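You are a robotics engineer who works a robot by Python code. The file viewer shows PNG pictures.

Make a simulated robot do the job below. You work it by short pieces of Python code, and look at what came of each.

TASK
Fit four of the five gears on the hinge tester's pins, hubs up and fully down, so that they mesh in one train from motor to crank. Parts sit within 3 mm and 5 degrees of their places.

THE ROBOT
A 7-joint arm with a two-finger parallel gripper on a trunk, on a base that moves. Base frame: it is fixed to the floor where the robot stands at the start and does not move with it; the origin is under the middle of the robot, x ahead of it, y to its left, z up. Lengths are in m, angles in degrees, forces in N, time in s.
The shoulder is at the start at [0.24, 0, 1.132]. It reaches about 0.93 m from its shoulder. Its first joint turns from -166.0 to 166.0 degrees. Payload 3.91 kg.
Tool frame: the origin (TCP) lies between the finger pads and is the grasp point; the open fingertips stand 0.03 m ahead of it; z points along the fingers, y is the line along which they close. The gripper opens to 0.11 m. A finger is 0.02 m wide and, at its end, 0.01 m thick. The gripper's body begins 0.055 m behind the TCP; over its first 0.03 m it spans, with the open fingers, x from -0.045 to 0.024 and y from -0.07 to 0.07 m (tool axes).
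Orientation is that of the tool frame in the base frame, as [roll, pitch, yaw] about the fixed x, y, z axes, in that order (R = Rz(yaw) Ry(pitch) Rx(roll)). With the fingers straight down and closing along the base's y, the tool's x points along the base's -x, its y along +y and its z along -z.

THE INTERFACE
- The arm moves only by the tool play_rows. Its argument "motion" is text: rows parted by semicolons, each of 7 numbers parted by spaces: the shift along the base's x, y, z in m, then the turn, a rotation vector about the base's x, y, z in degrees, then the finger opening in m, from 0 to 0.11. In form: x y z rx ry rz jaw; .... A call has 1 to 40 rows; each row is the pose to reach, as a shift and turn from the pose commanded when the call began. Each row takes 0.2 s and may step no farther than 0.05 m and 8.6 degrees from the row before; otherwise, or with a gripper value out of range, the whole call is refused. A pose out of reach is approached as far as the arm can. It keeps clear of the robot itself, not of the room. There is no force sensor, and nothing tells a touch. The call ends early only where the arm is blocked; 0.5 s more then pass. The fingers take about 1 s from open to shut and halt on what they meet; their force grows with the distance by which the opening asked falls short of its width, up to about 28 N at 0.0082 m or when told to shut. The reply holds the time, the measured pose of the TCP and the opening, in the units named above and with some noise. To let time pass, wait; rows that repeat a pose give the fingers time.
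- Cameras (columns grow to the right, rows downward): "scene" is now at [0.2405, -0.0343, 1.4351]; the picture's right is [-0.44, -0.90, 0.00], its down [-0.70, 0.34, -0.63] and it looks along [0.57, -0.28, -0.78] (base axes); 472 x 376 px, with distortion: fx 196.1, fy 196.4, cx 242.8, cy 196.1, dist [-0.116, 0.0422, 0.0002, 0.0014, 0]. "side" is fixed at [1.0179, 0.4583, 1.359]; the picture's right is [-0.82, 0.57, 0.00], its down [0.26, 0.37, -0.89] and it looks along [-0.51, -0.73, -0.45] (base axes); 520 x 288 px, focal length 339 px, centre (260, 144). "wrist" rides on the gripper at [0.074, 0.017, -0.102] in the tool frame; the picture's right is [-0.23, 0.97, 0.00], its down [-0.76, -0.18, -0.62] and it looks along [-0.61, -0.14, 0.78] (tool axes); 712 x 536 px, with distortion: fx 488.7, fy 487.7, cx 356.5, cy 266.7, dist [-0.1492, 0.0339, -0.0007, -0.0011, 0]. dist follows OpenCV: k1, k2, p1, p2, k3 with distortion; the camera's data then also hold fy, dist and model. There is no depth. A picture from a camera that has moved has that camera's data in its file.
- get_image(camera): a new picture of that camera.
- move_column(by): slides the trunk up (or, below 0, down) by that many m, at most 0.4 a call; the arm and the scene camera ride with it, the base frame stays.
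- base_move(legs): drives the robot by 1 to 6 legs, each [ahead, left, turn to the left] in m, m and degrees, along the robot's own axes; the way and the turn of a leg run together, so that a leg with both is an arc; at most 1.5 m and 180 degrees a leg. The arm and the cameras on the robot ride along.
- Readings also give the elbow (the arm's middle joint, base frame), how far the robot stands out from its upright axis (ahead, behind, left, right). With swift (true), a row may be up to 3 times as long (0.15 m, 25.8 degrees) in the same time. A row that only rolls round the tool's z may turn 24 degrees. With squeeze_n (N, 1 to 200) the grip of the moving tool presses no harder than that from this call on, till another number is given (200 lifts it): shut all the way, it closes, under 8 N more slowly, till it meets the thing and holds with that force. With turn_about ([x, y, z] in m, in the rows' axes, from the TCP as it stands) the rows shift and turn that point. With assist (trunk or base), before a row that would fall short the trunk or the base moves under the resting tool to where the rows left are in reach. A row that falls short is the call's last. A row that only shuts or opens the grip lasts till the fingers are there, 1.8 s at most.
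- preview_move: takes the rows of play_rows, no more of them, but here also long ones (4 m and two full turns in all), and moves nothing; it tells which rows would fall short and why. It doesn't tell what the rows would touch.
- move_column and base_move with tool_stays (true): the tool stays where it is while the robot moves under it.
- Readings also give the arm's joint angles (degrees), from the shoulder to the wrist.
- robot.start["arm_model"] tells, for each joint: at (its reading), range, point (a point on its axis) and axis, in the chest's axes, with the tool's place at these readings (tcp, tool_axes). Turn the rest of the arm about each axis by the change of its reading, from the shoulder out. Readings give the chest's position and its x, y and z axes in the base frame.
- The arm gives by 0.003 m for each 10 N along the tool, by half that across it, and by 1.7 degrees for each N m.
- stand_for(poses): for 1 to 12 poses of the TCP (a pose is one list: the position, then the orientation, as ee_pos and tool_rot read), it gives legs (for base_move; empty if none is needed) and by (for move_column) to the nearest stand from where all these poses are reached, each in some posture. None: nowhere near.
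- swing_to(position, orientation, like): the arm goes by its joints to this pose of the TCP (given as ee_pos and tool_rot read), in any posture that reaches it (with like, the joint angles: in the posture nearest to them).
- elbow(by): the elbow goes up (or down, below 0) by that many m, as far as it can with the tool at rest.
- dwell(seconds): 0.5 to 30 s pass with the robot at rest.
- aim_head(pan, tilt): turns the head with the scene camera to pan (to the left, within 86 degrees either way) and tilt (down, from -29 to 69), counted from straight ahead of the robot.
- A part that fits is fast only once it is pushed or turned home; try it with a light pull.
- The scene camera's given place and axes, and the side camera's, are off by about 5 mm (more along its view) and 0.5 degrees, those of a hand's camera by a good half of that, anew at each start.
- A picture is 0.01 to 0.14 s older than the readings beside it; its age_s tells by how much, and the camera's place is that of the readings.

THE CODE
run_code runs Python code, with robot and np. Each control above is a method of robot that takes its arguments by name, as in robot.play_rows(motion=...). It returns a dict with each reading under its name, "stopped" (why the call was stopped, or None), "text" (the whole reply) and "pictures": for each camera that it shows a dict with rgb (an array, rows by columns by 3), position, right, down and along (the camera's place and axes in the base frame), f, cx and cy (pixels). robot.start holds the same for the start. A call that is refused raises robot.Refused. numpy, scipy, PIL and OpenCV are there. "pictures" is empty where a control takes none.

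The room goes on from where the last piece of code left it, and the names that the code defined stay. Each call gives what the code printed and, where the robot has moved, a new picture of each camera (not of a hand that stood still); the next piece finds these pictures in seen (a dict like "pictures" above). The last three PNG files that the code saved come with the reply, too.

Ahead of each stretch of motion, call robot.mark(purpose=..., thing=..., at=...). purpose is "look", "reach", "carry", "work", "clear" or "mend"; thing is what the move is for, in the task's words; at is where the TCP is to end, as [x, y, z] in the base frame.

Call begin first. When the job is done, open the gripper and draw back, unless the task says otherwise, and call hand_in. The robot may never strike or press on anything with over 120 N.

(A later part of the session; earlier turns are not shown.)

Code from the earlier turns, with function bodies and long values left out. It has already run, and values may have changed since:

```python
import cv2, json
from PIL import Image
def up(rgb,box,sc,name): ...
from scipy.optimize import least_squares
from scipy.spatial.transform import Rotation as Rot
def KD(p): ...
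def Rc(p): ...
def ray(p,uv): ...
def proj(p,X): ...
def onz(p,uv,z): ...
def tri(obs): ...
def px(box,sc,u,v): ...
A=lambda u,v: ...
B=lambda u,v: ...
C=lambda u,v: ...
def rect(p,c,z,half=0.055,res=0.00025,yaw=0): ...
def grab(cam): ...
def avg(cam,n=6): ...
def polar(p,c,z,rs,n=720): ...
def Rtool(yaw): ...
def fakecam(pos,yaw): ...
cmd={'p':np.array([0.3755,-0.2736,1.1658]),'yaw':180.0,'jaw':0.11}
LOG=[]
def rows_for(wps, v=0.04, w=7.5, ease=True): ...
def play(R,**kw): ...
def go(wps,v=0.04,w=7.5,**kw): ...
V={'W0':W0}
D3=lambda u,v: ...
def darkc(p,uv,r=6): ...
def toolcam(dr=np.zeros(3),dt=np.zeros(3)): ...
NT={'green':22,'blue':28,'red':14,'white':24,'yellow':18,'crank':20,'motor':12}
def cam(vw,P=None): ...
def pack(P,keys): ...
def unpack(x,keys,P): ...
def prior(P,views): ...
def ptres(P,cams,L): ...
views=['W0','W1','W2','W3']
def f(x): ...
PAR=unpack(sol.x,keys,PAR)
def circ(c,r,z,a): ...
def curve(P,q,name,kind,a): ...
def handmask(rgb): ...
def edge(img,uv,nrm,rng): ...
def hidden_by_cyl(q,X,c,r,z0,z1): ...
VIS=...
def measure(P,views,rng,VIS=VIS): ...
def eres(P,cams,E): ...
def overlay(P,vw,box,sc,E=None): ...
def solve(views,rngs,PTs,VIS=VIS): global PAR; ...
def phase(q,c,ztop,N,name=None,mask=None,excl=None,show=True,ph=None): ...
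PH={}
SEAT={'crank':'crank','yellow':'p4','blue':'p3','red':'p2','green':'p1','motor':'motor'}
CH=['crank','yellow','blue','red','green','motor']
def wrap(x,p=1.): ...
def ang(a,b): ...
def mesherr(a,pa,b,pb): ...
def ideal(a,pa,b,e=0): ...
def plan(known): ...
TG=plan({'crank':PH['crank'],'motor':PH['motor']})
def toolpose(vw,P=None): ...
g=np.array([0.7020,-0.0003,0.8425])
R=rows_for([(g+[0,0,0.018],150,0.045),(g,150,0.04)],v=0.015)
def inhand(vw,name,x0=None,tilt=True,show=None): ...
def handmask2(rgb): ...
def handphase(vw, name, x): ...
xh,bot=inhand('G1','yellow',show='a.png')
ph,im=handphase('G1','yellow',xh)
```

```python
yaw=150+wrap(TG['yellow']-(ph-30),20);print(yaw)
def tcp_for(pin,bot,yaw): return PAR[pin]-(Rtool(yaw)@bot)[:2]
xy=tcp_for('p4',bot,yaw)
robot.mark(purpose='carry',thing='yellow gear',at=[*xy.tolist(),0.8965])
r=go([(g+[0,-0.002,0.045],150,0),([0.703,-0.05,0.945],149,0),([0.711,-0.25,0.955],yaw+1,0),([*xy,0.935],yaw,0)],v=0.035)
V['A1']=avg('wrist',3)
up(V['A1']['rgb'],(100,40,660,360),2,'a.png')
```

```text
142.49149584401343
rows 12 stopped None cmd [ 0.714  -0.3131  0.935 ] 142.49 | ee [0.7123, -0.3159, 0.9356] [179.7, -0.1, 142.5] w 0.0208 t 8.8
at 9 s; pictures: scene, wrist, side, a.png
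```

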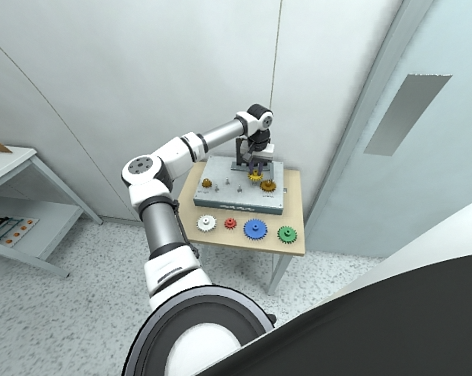

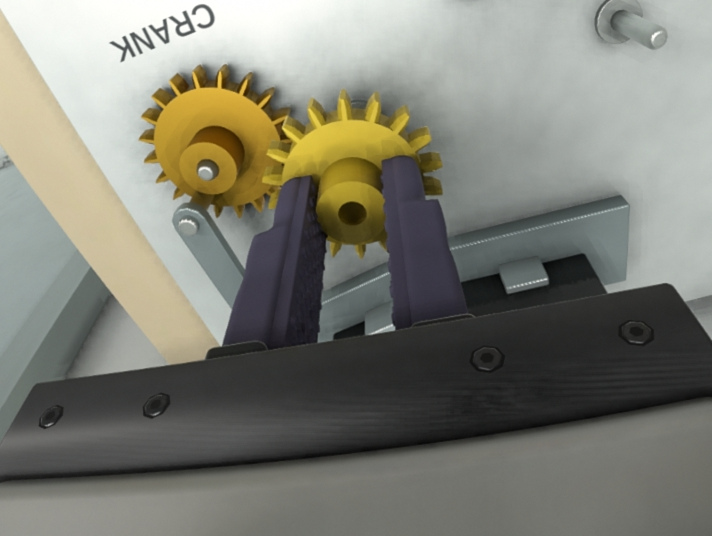

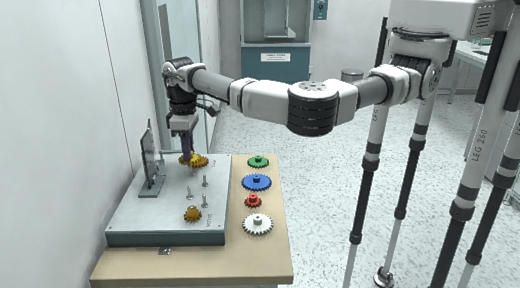

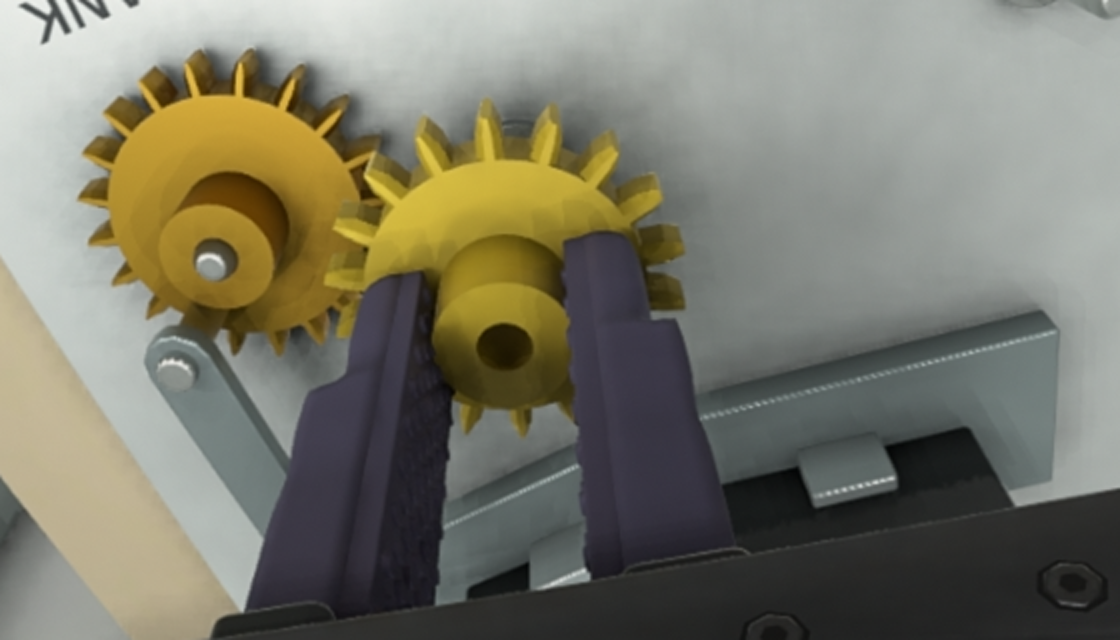

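```python
for q in V['A1']['all']: print(q['position'],q['along'],q['age_s'])
print(seen['wrist']['position'], LOG[-1][1]['text'])
V['A1']=avg('wrist',3)
def held_mask(vw,name,xh):
    tc=toolcam(PAR['mr'],PAR['mt']);a=np.linspace(0,2*np.pi,60)
    uv=np.vstack([proj(tc,circ(xh,NT[name]*0.0015+0.004,xh[2]+z,a)) for z in(0.016,0.026)])
    m=np.zeros((536,712),np.uint8);cv2.fillPoly(m,[cv2.convexHull(uv.astype(np.int32))],1)
    return (m>0)|handmask2(None)
def locate(vw,names,held=None,xh=None,rngs=(6,4,2.5,1.5),show=None):
    V[vw]['f32']=V[vw]['rgb'].astype(np.float32)
    V[vw]['mask']=held_mask(vw,held,xh) if held else handmask(V[vw]['rgb'])
    VIS[vw]=names;PAR.setdefault('e'+vw,np.zeros(6));k='e'+vw
    for rng in rngs:
        E=measure(PAR,[vw],rng,VIS)
        def f(x):
            P=dict(PAR);P[k]=x
            e=np.concatenate(eres(P,{vw:cam(vw,P)},E))*2; e=np.sign(e)*np.sqrt(np.log1p(e*e))
            return np.r_[e,x/np.r_[[np.radians(0.06)]*3,[0.001]*3]]
        s_=least_squares(f,PAR[k],x_scale=0.001);PAR[k]=s_.x
    er=eres(PAR,{vw:cam(vw)},E)
    print('e',np.round(np.degrees(PAR[k][:3]),2),np.round(PAR[k][3:]*1e3,2),[(e_[1],e_[2],len(r_),round(float(np.median(np.abs(r_)))*0.6,2)) for e_,r_ in zip(E,er)])
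    p,R=toolpose(vw);print('tool',p,Rot.from_matrix(R).as_euler('xyz',degrees=True).round(2),'minus cmd mm',np.round((p-cmd['p'])*1e3,2))
    if show: Image.fromarray(overlay(PAR,vw,(0,0,712,360),2,E)).save(show)
    return p,R
xh,bot=inhand('A1','yellow')
p,R=locate('A1',['crank','p2'],'yellow',xh,show='a.png')
b=p+R@bot;print('bore bottom',b,'off pin mm',(b[:2]-PAR['p4'])*1e3)
print(phase(cam('A1'),PAR['crank'],PAR['zh'][0]-0.016,20,'crank',V['A1']['mask'])[0],wrap(handphase('A1','yellow',xh)[0]+cmd['yaw']-180,20))
```

```text
[ 0.6648 -0.2575  1.0388] [ 0.3957 -0.4792 -0.7833] 0.02
[ 0.6648 -0.2575  1.0388] [ 0.3957 -0.4792 -0.7833] 0.02
[ 0.6648 -0.2575  1.0388] [ 0.3957 -0.4792 -0.7833] 0.02
[ 0.6648 -0.2575  1.0388] time: 8.8
ee_pos: [0.7123, -0.3159, 0.9356]
tool_rot: [179.7, -0.1, 142.5]
gripper_width: 0.0208
joint angles: [-9.8, 89.7, 88.3, 87.4, 90.4, 91.9, 139.9]
elbow: [0.6002, 0.0252, 1.1327]
joints allow a turn about the tool's z of: [30.0, -310.0]
trunk travel left (down, up): [-0.647, 0.035]
robot x, y, heading: [0.0014, 0.0017, -0.1]
stands out: [0.766, 0.34, 0.34, 0.376]
chest position: [0.1402, 0.0009, 1.1316]
chest axes: [[1.0, 0.0001, 0.0], [-0.0001, 1.0, 0.0], [0.0, 0.0, 1.0]]
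head pan, tilt: [-26.0, 50.9]
in hand yellow top mm [ 0.47 -0.1  17.56] tilt [ 0.03 -0.55] bottom [ 0.22 -0.11 43.55] med 0.1 91
e [ 0.03 -0.03  0.02] [ 0.68 -0.36  0.22] [('crank', 'hub', 40, 0.07), ('crank', 'root', 58, 0.09), ('p2', 'collar', 9, 0.43), ('p2', 'sideL', 7, 0.09), ('p2', 'sideR', 8, 0.1), ('p2', 'tip', 9, 0.18)]
tool [ 0.7138 -0.316   0.9368] [179.81  -0.14 142.48] minus cmd mm [-0.21 -2.9   1.77]
bore bottom [ 0.7136 -0.3158  0.8932] off pin mm [-0.192  -2.6743]
-7.912362428937063 -5.016522195521105
at 9 s; pictures: a.png
```

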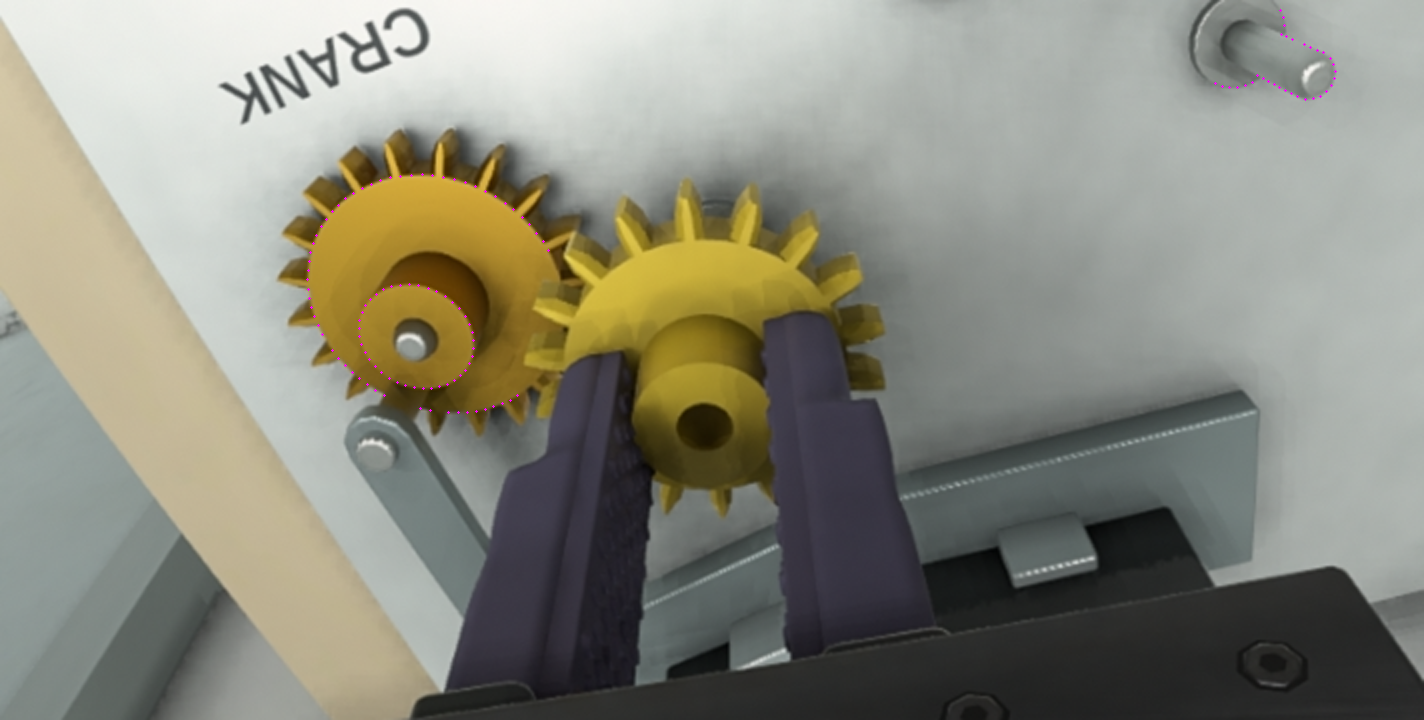

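```python
def line(p,n,yaw=None,jaw=None):
    a=np.r_[cmd['p'],cmd['yaw'],cmd['jaw']];b=np.r_[p,cmd['yaw'] if yaw is None else yaw,cmd['jaw'] if jaw is None else jaw]
    return np.array([a+(b-a)*(i+1)/n for i in range(n)])
def check(vw,name,refs,pin):
    global xh,bot
    V[vw]=avg('wrist',3)
    xh,bot=inhand(vw,name,x0=xh)
    p,R=locate(vw,refs,name,xh)
    b=p+R@bot;off=b[:2]-PAR[pin];print('bore bottom',b,'off pin mm',off*1e3)
    return off,b
r=play(line([*xy,0.9295],3))
off,b=check('A2','yellow',['crank','p2'],'p4')
```

```text
rows 3 stopped None cmd [ 0.714  -0.3131  0.9295] 142.49 | ee [0.7128, -0.3137, 0.929] [179.8, -0.1, 142.5] w 0.0208 t 9.8
in hand yellow top mm [ 0.49 -0.1  17.52] tilt [ 0.02 -0.59] bottom [ 0.22 -0.1  43.52] med 0.1 91
e [ 0.   -0.1   0.08] [-0.02 -0.85  1.26] [('crank', 'hub', 40, 0.07), ('crank', 'root', 59, 0.12), ('p2', 'collar', 11, 0.41), ('p2', 'sideL', 6, 0.08), ('p2', 'sideR', 8, 0.15), ('p2', 'tip', 9, 0.36)]
tool [ 0.7143 -0.3143  0.9303] [179.88  -0.21 142.47] minus cmd mm [ 0.31 -1.24  0.76]
bore bottom [ 0.714  -0.3141  0.8867] off pin mm [ 0.2641 -1.0127]
at 10 s; pictures: scene, wrist, side
```

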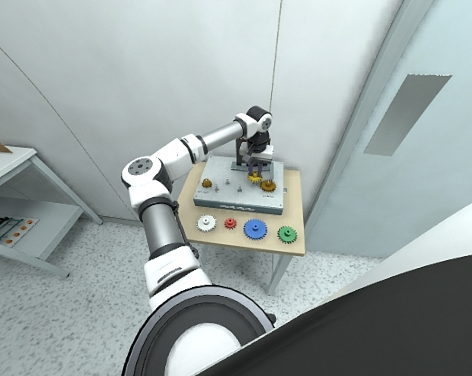

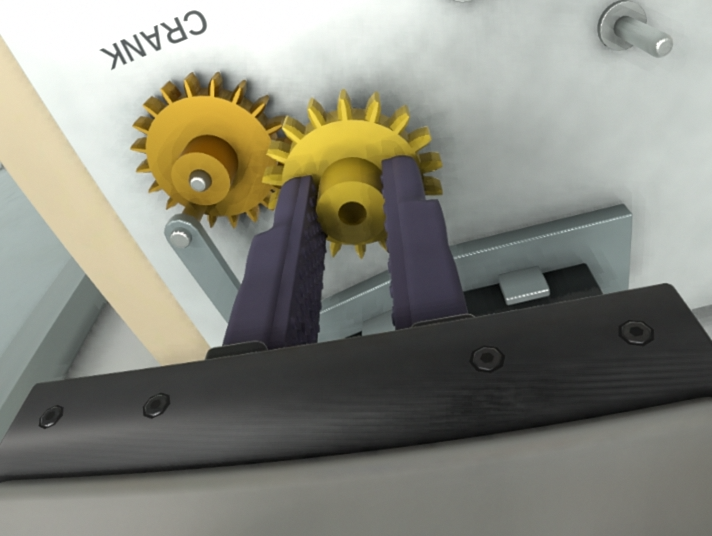

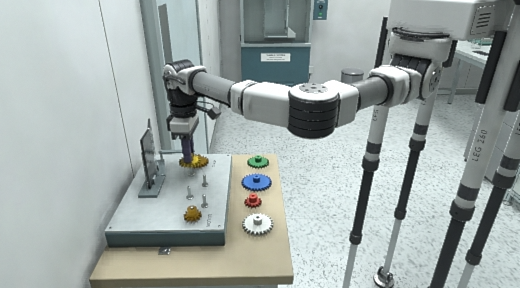

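```python
xy=xy+[-0.0001,0.0003]
r=play(np.vstack([np.r_[xy,0.928,yaw,0],np.r_[xy,0.926,yaw,0],np.r_[xy,0.9235,yaw,0],np.r_[xy,0.920,yaw,0],np.r_[xy,0.915,yaw,0],np.r_[xy,0.910,yaw,0]]))
off,b=check('A3','yellow',['crank','p2'],'p4')
pc=phase(cam('A3'),PAR['crank'],PAR['zh'][0]-0.016,20,'crank',V['A3']['mask']);py=handphase('A3','yellow',xh)
print(pc[0],wrap(py[0]+cmd['yaw']-180,20),mesherr('crank',pc[0],'yellow',py[0]+cmd['yaw']-180))
Image.fromarray(np.hstack([pc[1],py[1]])).save('a.png')
```

```text
rows 6 stopped None cmd [ 0.7139 -0.3128  0.91  ] 142.49 | ee [0.7142, -0.3136, 0.9089] [179.8, -0.1, 142.5] w 0.0208 t 11.4
in hand yellow top mm [ 0.32 -0.12 17.88] tilt [ 0.1  -0.32] bottom [ 0.18 -0.17 43.88] med 0.11 85
e [ 0.01 -0.06  0.04] [-0.18  0.28  1.02] [('crank', 'hub', 39, 0.06), ('crank', 'root', 64, 0.09), ('p2', 'collar', 11, 0.32), ('p2', 'sideL', 5, 0.13), ('p2', 'sideR', 8, 0.06), ('p2', 'tip', 9, 0.13)]
tool [ 0.714  -0.3132  0.9104] [179.9   -0.14 142.46] minus cmd mm [ 0.12 -0.42  0.41]
bore bottom [ 0.7138 -0.3131  0.8665] off pin mm [ 0.0009 -0.0157]
-8.011679643151828 -4.872218087263292 0.07575878128709235
at 11 s; pictures: scene, wrist, side, a.png
```

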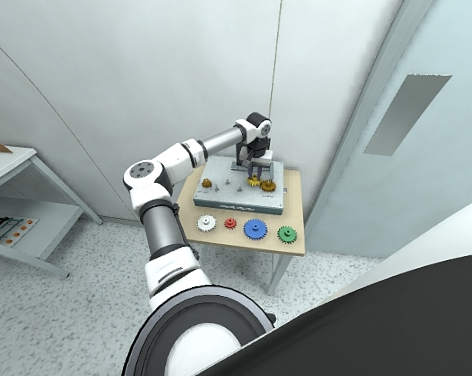

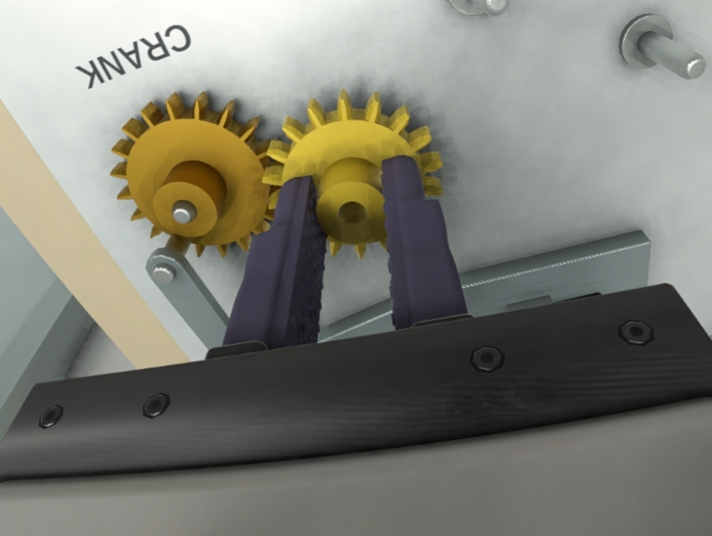

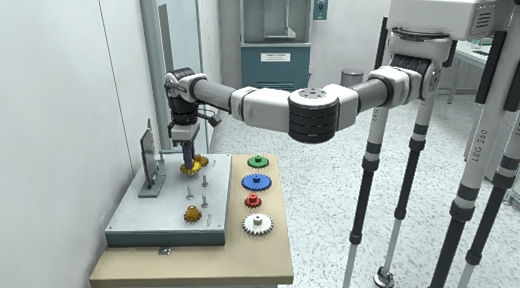

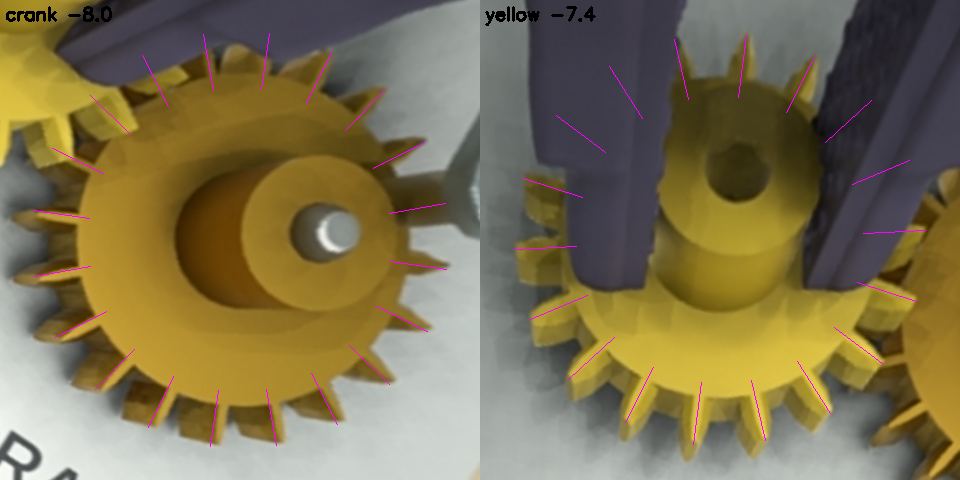

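```python
yaw+=0.9
robot.mark(purpose='work',thing='yellow gear',at=[*xy.tolist(),0.8945])
r=play([np.r_[xy,z,yaw,0] for z in(0.907,0.904,0.901,0.898,0.896,0.8945)])
off,b=check('A4','yellow',['crank','p2','p3'],'p4')
up(V['A4']['rgb'],(80,60,480,300),3,'a.png')
```

```text
rows 6 stopped None cmd [ 0.7139 -0.3128  0.8945] 143.39 | ee [0.7127, -0.3127, 0.8946] [179.9, -0.2, 143.4] w 0.0208 t 12.8
in hand yellow top mm [ 0.44 -0.15 17.64] tilt [-0.08 -0.54] bottom [ 0.2  -0.12 43.64] med 0.11 85
e [ 0.04 -0.13  0.06] [ 0.13 -0.14  1.36] [('crank', 'hub', 40, 0.09), ('crank', 'root', 65, 0.11), ('p2', 'collar', 12, 0.21), ('p2', 'sideR', 7, 0.04), ('p3', 'collar', 6, 1.17), ('p3', 'sideR', 7, 0.27), ('p3', 'tip', 8, 0.3)]
tool [ 0.7144 -0.3134  0.8964] [179.95  -0.3  143.22] minus cmd mm [ 0.51 -0.59  1.86]
bore bottom [ 0.714  -0.3132  0.8527] off pin mm [ 0.2755 -0.0852]
at 13 s; pictures: scene, wrist, side, a.png
```

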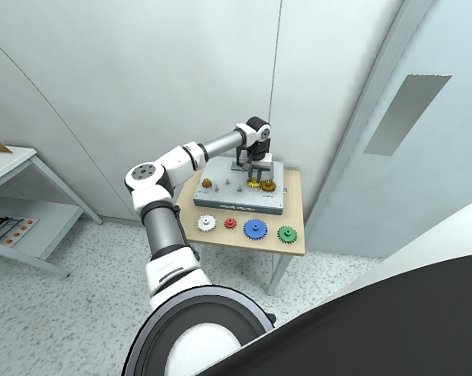

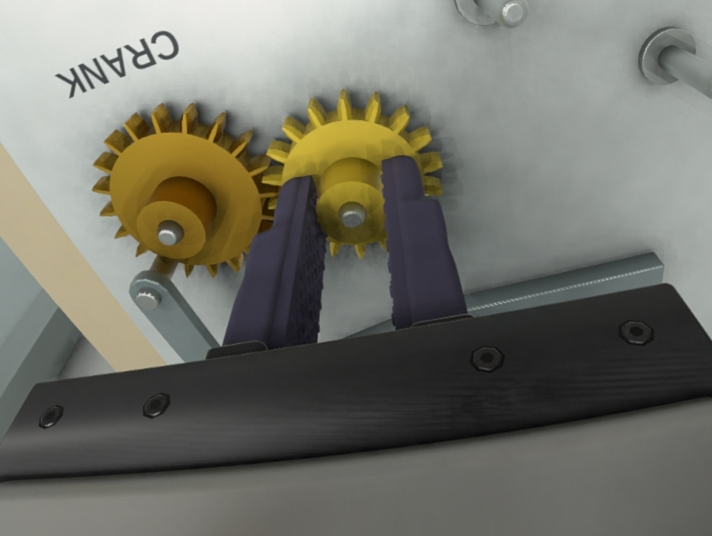

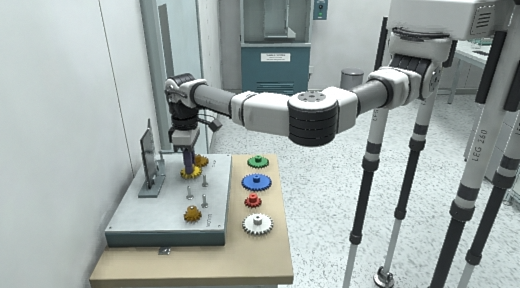

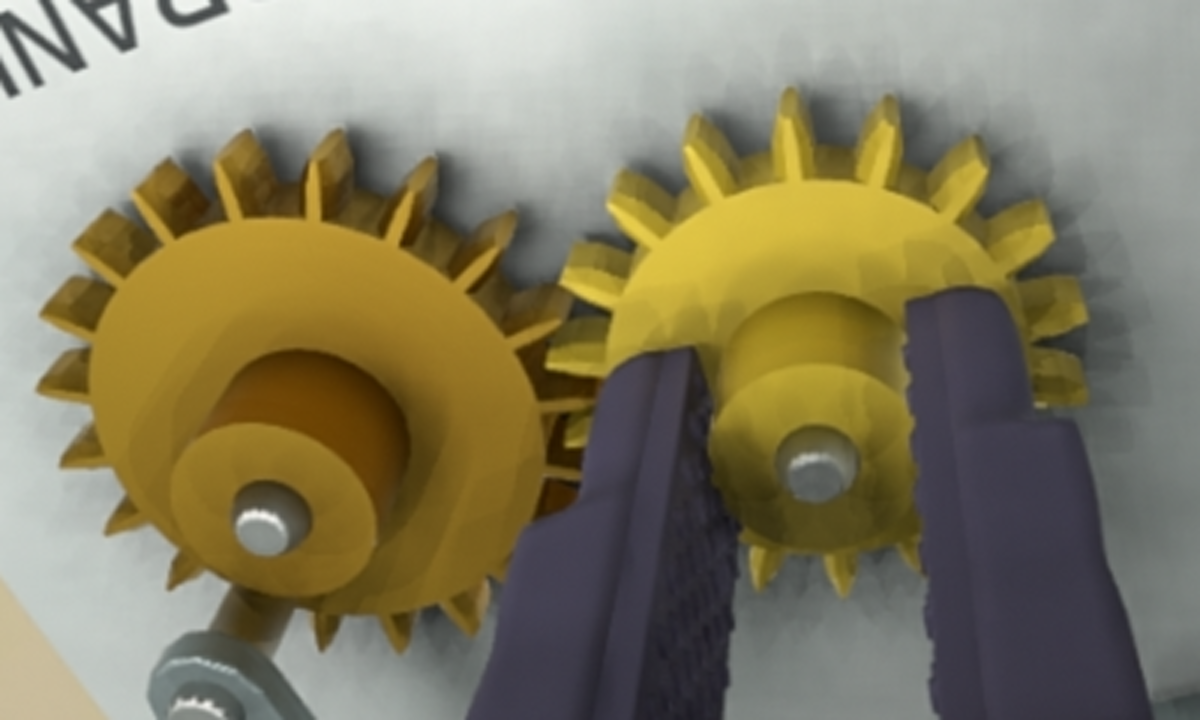

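```python
robot.mark(purpose='clear',thing='yellow gear',at=[*xy.tolist(),0.935])
play(np.vstack([np.r_[xy,0.8945,yaw,0.042]]))
def fetch(name,gyaw,via):
    global g
    g=np.r_[PAR[name]+[0.0002,0.0002],0.8425]
    robot.mark(purpose='reach',thing=name+' gear',at=g.tolist())
    R=rows_for(via+[(g+[0,0,0.03],gyaw,0.045)],v=0.035)
    R=np.vstack([R]+[np.r_[g+[0,0,dz],gyaw,j] for dz,j in((0.018,0.045),(0.008,0.045),(0.002,0.045),(0,0.045))])
    return play(R)
r=go([([*xy,0.935],yaw,0.042)],v=0.02)
V['R1']=avg('wrist',3)
r=fetch('blue',143.4,[([0.66,-0.287,0.945],143.4,0.045),([0.565,-0.241,0.915],143.4,0.045)])
V['B0']=avg('wrist',3)
up(V['R1']['rgb'],(80,0,520,300),3,'a.png')
```

```text
rows 1 stopped None cmd [ 0.7139 -0.3128  0.8945] 143.39 | ee [0.7125, -0.3127, 0.8944] [179.9, -0.2, 143.4] w 0.0419 t 13.5
rows 3 stopped None cmd [ 0.7139 -0.3128  0.935 ] 143.39 | ee [0.7134, -0.3148, 0.9368] [180.0, -0.2, 143.4] w 0.0419 t 14.5
rows 11 stopped None cmd [ 0.5482 -0.2328  0.8425] 143.4 | ee [0.5483, -0.2327, 0.841] [180.0, -0.2, 143.4] w 0.045 t 17.0
at 17 s; pictures: scene, wrist, side, a.png
```

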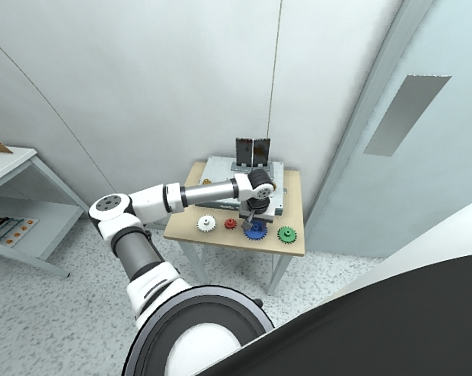

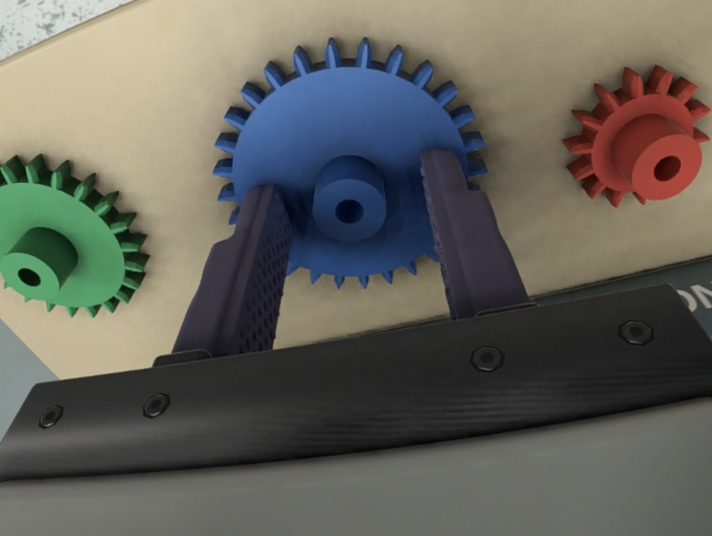

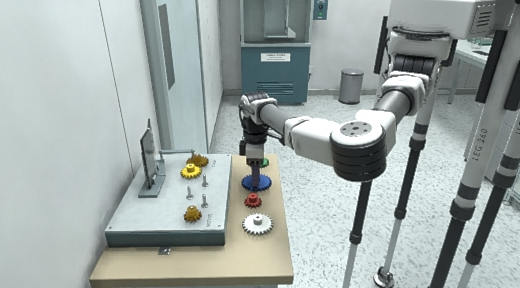

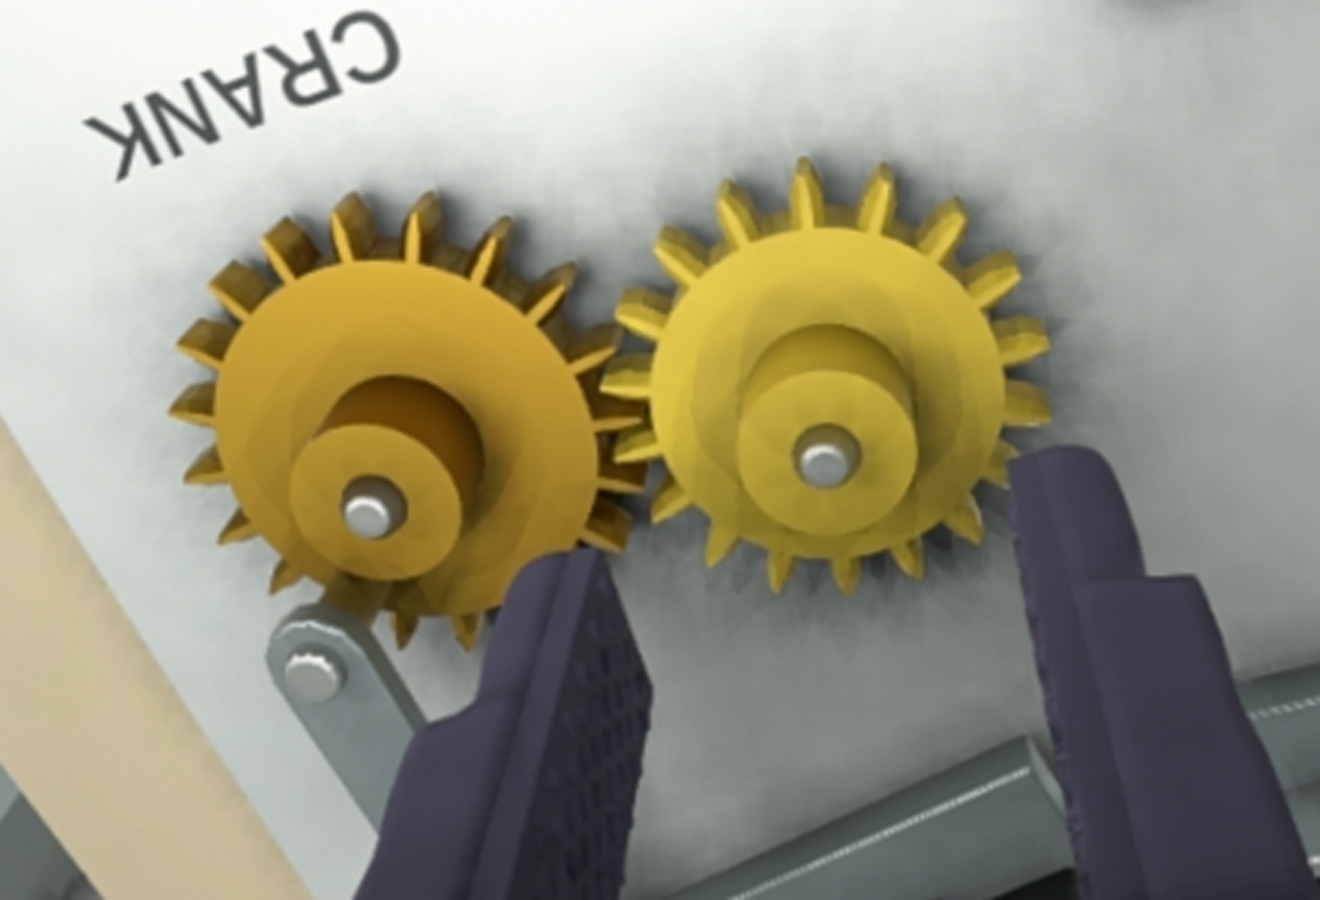

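```python
r=play([np.r_[g,cmd['yaw'],0]])
V['B1']=avg('wrist',3)
xh,bot=inhand('B1','blue',show='a.png')
NT['Y']=18;PAR['Y']=PAR['p4'].copy()
locate('R1',['crank','Y','p2'])
pY=phase(cam('R1'),PAR['Y'],PAR['zh'][0]-0.016,18,'Y',V['R1']['mask']);pc=phase(cam('R1'),PAR['crank'],PAR['zh'][0]-0.016,20,'crank',V['R1']['mask'])
pb=handphase('B1','blue',xh)
print(pY[0],pc[0],wrap(pb[0]+cmd['yaw']-180,360/28),mesherr('crank',pc[0],'yellow',pY[0]))
TG=plan({'yellow':pY[0],'motor':PH['motor']});print(TG)
Image.fromarray(np.hstack([pc[1],pY[1],pb[1]])).save('b.png')
```

```text
rows 1 stopped None cmd [ 0.5482 -0.2328  0.8425] 143.4 | ee [0.5483, -0.2326, 0.841] [180.0, -0.2, 143.4] w 0.0209 t 18.0
in hand blue top mm [ 1.6  -0.1  17.24] tilt [ 0.11 -0.45] bottom [ 1.39 -0.15 43.24] med 0.12 105
e [0.   0.09 0.1 ] [-0.44  0.54  0.31] [('crank', 'hub', 40, 0.11), ('crank', 'root', 66, 0.13), ('Y', 'hub', 39, 0.17), ('Y', 'root', 67, 0.13), ('p2', 'collar', 11, 0.24), ('p2', 'sideL', 6, 0.21), ('p2', 'sideR', 8, 0.05), ('p2', 'tip', 9, 0.48)]
tool [ 0.7145 -0.3148  0.9371] [179.93  -0.25 143.27] minus cmd mm [166.33 -82.    94.57]
-3.9318941181935534 -6.990246432453306 -4.509506036807954 -0.028003706649647242
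mismatch 0.037 [('yellow', 'blue', np.float64(-0.009)), ('blue', 'red', np.float64(0.009)), ('red', 'green', np.float64(-0.009)), ('green', 'motor', np.float64(0.009))]
{'blue': np.float64(0.46287813057363714), 'red': np.float64(-11.457714378248237), 'green': np.float64(-6.377839523895078)}
at 18 s; pictures: scene, wrist, side, a.png, b.png
```

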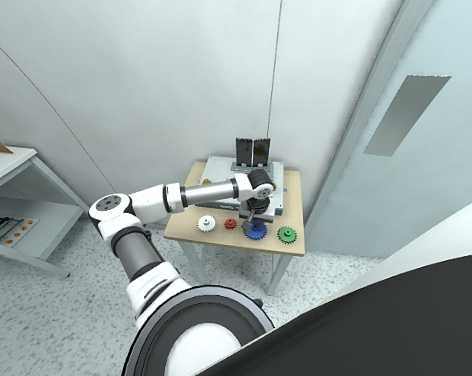

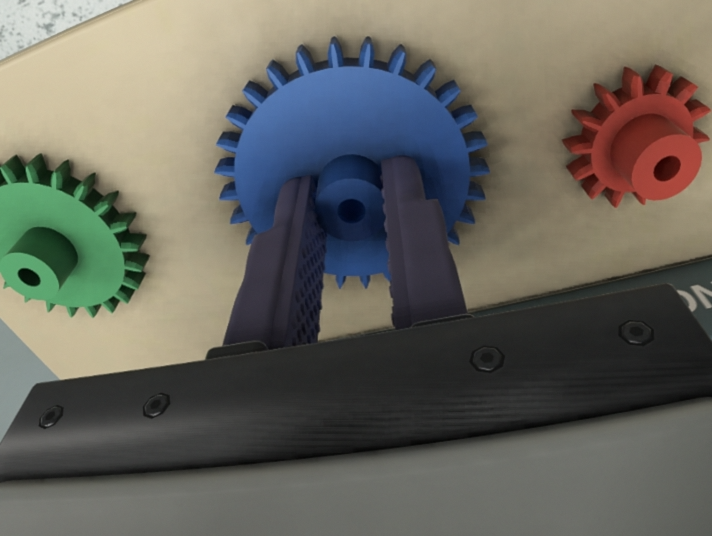

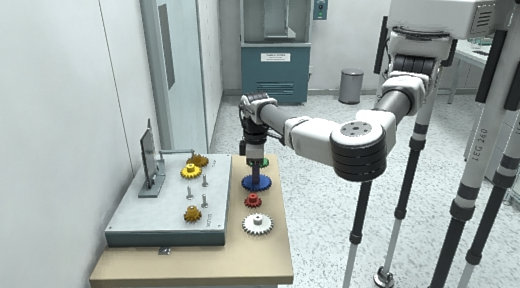

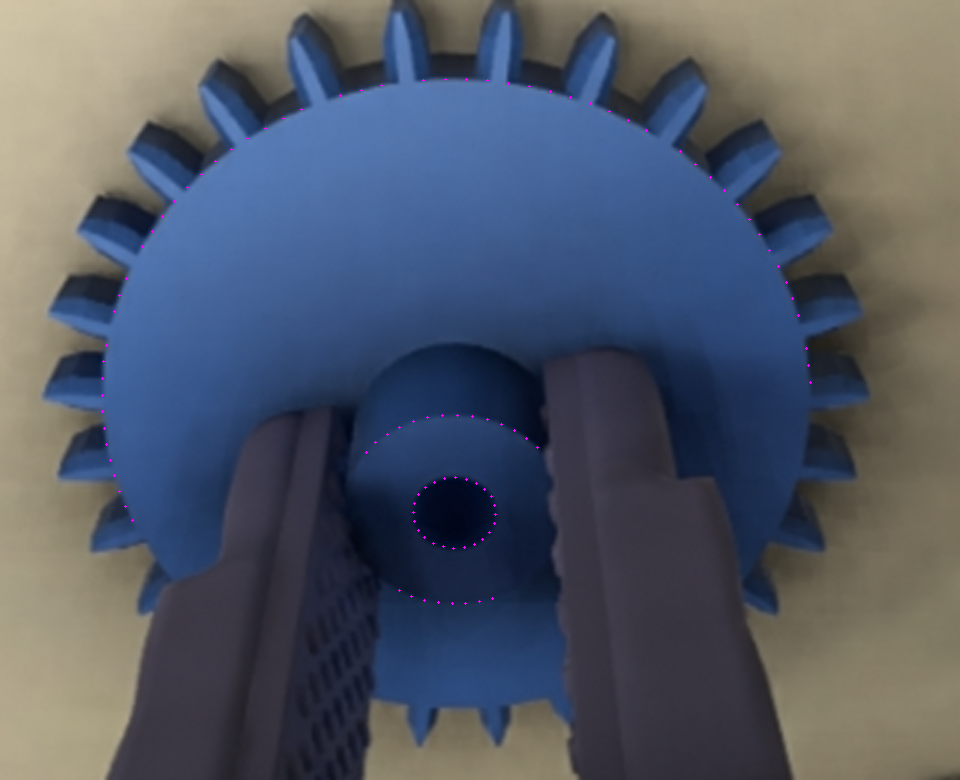

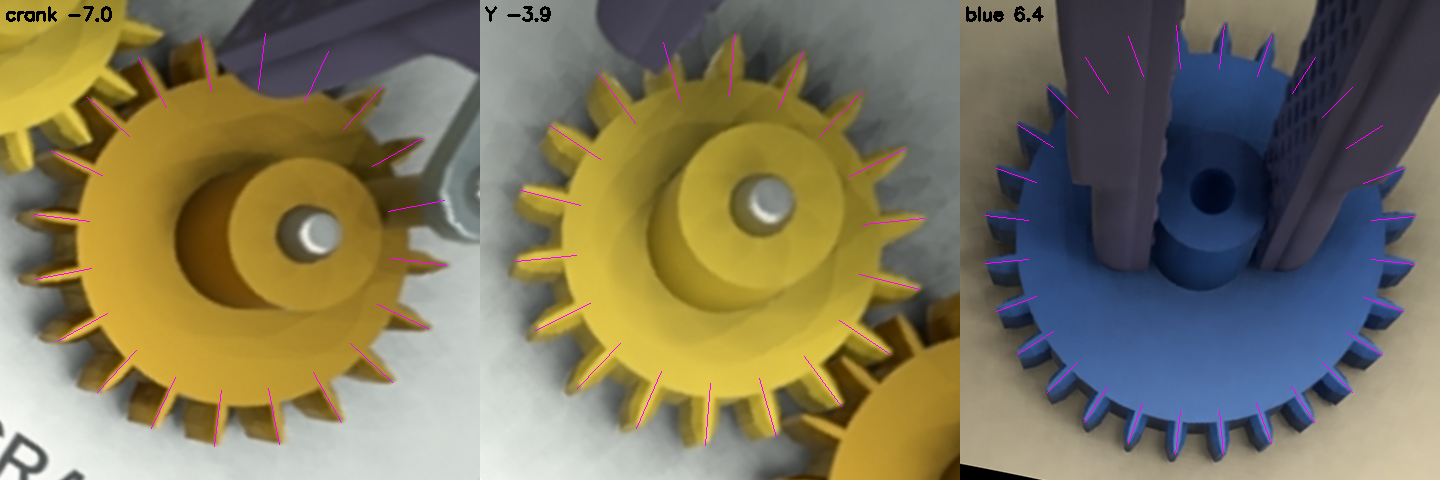

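```python
def carry(name,pin,ph180,target,via):
    global xy,yaw
    yaw=cmd['yaw']+wrap(target-(ph180+cmd['yaw']-180),360/NT[name]);print('yaw',yaw)
    xy=tcp_for(pin,bot,yaw)
    robot.mark(purpose='carry',thing=name+' gear',at=[*xy.tolist(),0.896])
    y0=cmd['yaw'];n=len(via)+1
    R=rows_for([(p,y0+(yaw-y0)*i/(n-1),0) for i,p in enumerate(via)]+[([*xy,0.946],yaw,0)],v=0.033)
    R=np.vstack([R]+[np.r_[xy,z,yaw,0] for z in(0.941,0.936,0.932,0.930)])
    return play(R)
r=carry('blue','p3',pb[0],TG['blue'],[g+[0.002,0,0.05],[0.585,-0.236,0.942],[0.67,-0.242,0.953]])
off,b=check('B2','blue',['crank','Y','p2','p1'],'p3')
```

```text
yaw 148.3723841673816
rows 12 stopped None cmd [ 0.7072 -0.2449  0.93  ] 148.37 | ee [0.7074, -0.2448, 0.9296] [179.8, -0.1, 148.3] w 0.0209 t 20.8
in hand blue top mm [ 1.59 -0.1  17.23] tilt [ 0.11 -0.49] bottom [ 1.36 -0.15 43.23] med 0.18 106
e [-0.01 -0.04  0.04] [ 0.28  0.24 -0.27] [('crank', 'hub', 38, 0.07), ('crank', 'root', 63, 0.12), ('Y', 'hub', 9, 0.34), ('Y', 'root', 18, 0.32), ('p2', 'collar', 4, 0.18), ('p2', 'sideL', 7, 0.13), ('p2', 'sideR', 6, 0.49), ('p2', 'tip', 9, 0.19), ('p1', 'collar', 11, 0.56), ('p1', 'sideL', 7, 0.35), ('p1', 'sideR', 7, 0.1), ('p1', 'tip', 9, 0.22)]
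tool [ 0.709  -0.2454  0.9304] [179.77  -0.02 148.4 ] minus cmd mm [ 1.8  -0.57  0.44]
bore bottom [ 0.7078 -0.2447  0.8872] off pin mm [ 1.9055 -0.4302]
at 21 s; pictures: scene, wrist, side
```

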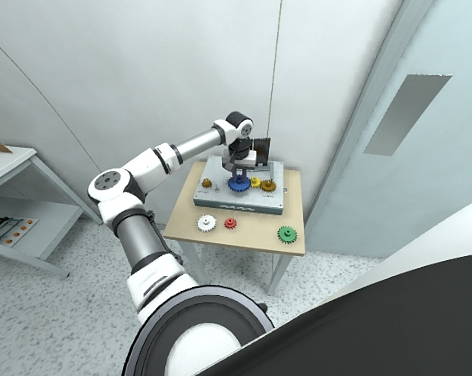

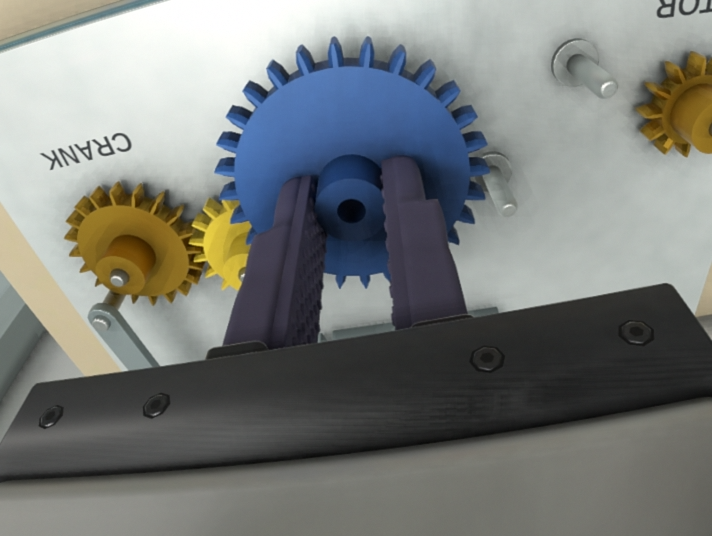

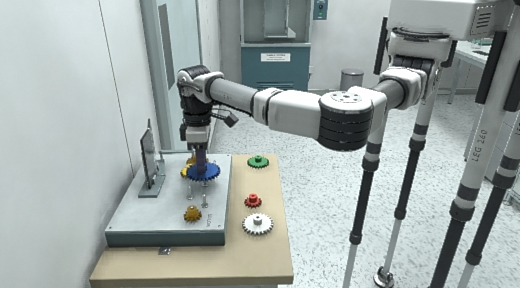

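```python
xy=xy+[-0.0010,0.0002]
r=play([np.r_[xy,z,yaw,0] for z in(0.929,0.928,0.9265,0.925,0.923,0.920,0.915,0.910)])
off,b=check('B3','blue',['crank','p2','p1'],'p3')
pY=phase(cam('B3'),PAR['Y'],PAR['zh'][0]-0.016,18,'Y',V['B3']['mask']);pb=handphase('B3','blue',xh)
print(pY[0],wrap(pb[0]+cmd['yaw']-180,360/28),mesherr('yellow',-3.93,'blue',pb[0]+cmd['yaw']-180))
up(V['B3']['rgb'],(100,20,560,330),3,'a.png')
```

```text
rows 8 stopped None cmd [ 0.7062 -0.2447  0.91  ] 148.37 | ee [0.7055, -0.2449, 0.9099] [179.9, 0.0, 148.3] w 0.0209 t 22.8
in hand blue top mm [ 1.57 -0.13 17.29] tilt [ 0.06 -0.41] bottom [ 1.38 -0.15 43.29] med 0.13 105
e [ 0.03 -0.11  0.06] [ 0.18 -0.51  0.29] [('crank', 'hub', 36, 0.09), ('crank', 'root', 62, 0.14), ('p2', 'collar', 8, 0.61), ('p2', 'sideL', 6, 0.11), ('p2', 'sideR', 8, 0.38), ('p2', 'tip', 9, 0.25), ('p1', 'collar', 11, 0.44), ('p1', 'sideL', 7, 0.28), ('p1', 'sideR', 7, 0.1), ('p1', 'tip', 9, 0.27)]
tool [ 0.7073 -0.2446  0.9112] [179.92   0.08 148.34] minus cmd mm [1.14 0.1  1.17]
bore bottom [ 0.7062 -0.244   0.8679] off pin mm [0.2307 0.3151]
-5.176603186863281 -0.4680471437738216 0.06311957741973728
at 23 s; pictures: scene, wrist, side, a.png
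```

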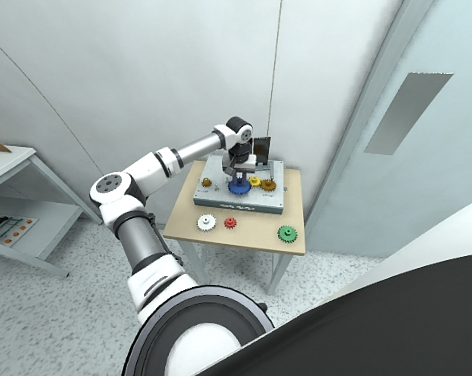

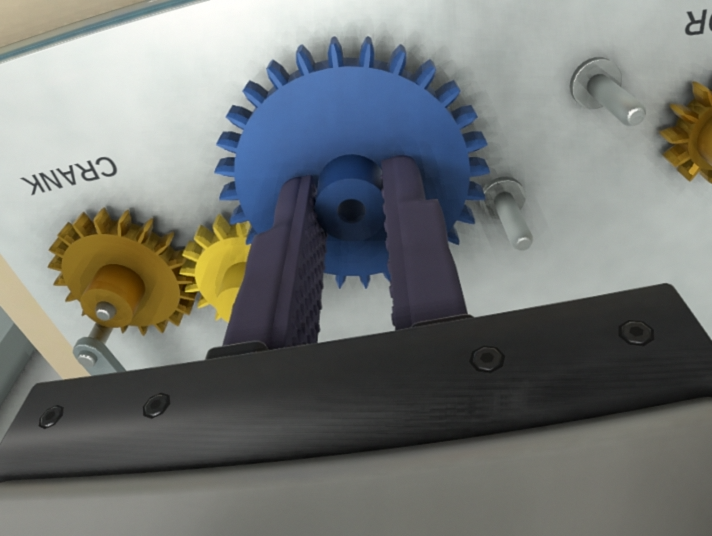

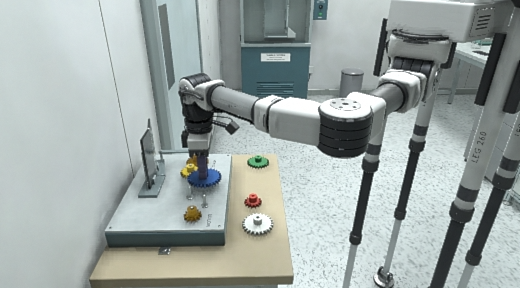

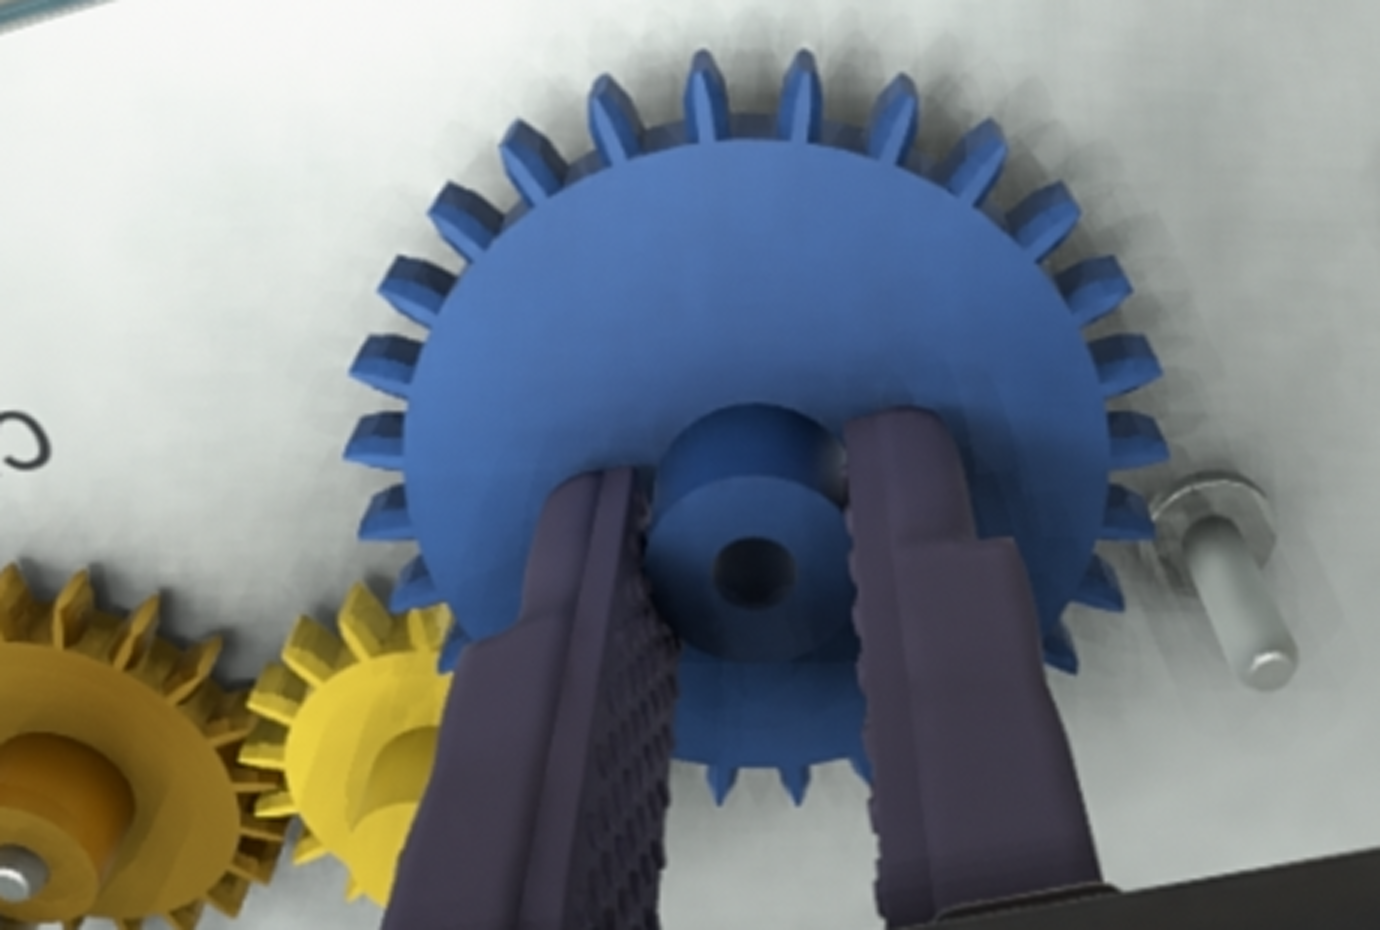

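```python
yaw+=0.3
robot.mark(purpose='work',thing='blue gear',at=[*xy.tolist(),0.894])
r=play([np.r_[xy,z,yaw,0] for z in(0.9065,0.9035,0.9005,0.8975,0.8955,0.894)])
off,b=check('B4','blue',['crank','p2','p1'],'p3')
up(V['B4']['rgb'],(100,20,560,330),3,'a.png')
```

```text
rows 6 stopped None cmd [ 0.7062 -0.2447  0.894 ] 148.67 | ee [0.7063, -0.246, 0.8951] [179.8, -0.1, 148.3] w 0.0209 t 24.1
in hand blue top mm [ 1.55 -0.16 17.36] tilt [-0.03 -0.31] bottom [ 1.41 -0.15 43.36] med 0.13 100
e [ 0.02 -0.11 -0.01] [ 0.32 -0.24  0.78] [('crank', 'hub', 28, 0.07), ('crank', 'root', 61, 0.09), ('p2', 'collar', 8, 0.23), ('p2', 'sideL', 7, 0.06), ('p2', 'sideR', 8, 0.3), ('p2', 'tip', 9, 0.17), ('p1', 'collar', 12, 0.51), ('p1', 'sideL', 6, 0.51), ('p1', 'sideR', 8, 0.07), ('p1', 'tip', 7, 0.72)]
tool [ 0.7073 -0.2447  0.8957] [179.79   0.   148.39] minus cmd mm [ 1.12 -0.03  1.72]
bore bottom [ 0.7061 -0.244   0.8524] off pin mm [0.1907 0.3051]
at 24 s; pictures: scene, wrist, side, a.png
```

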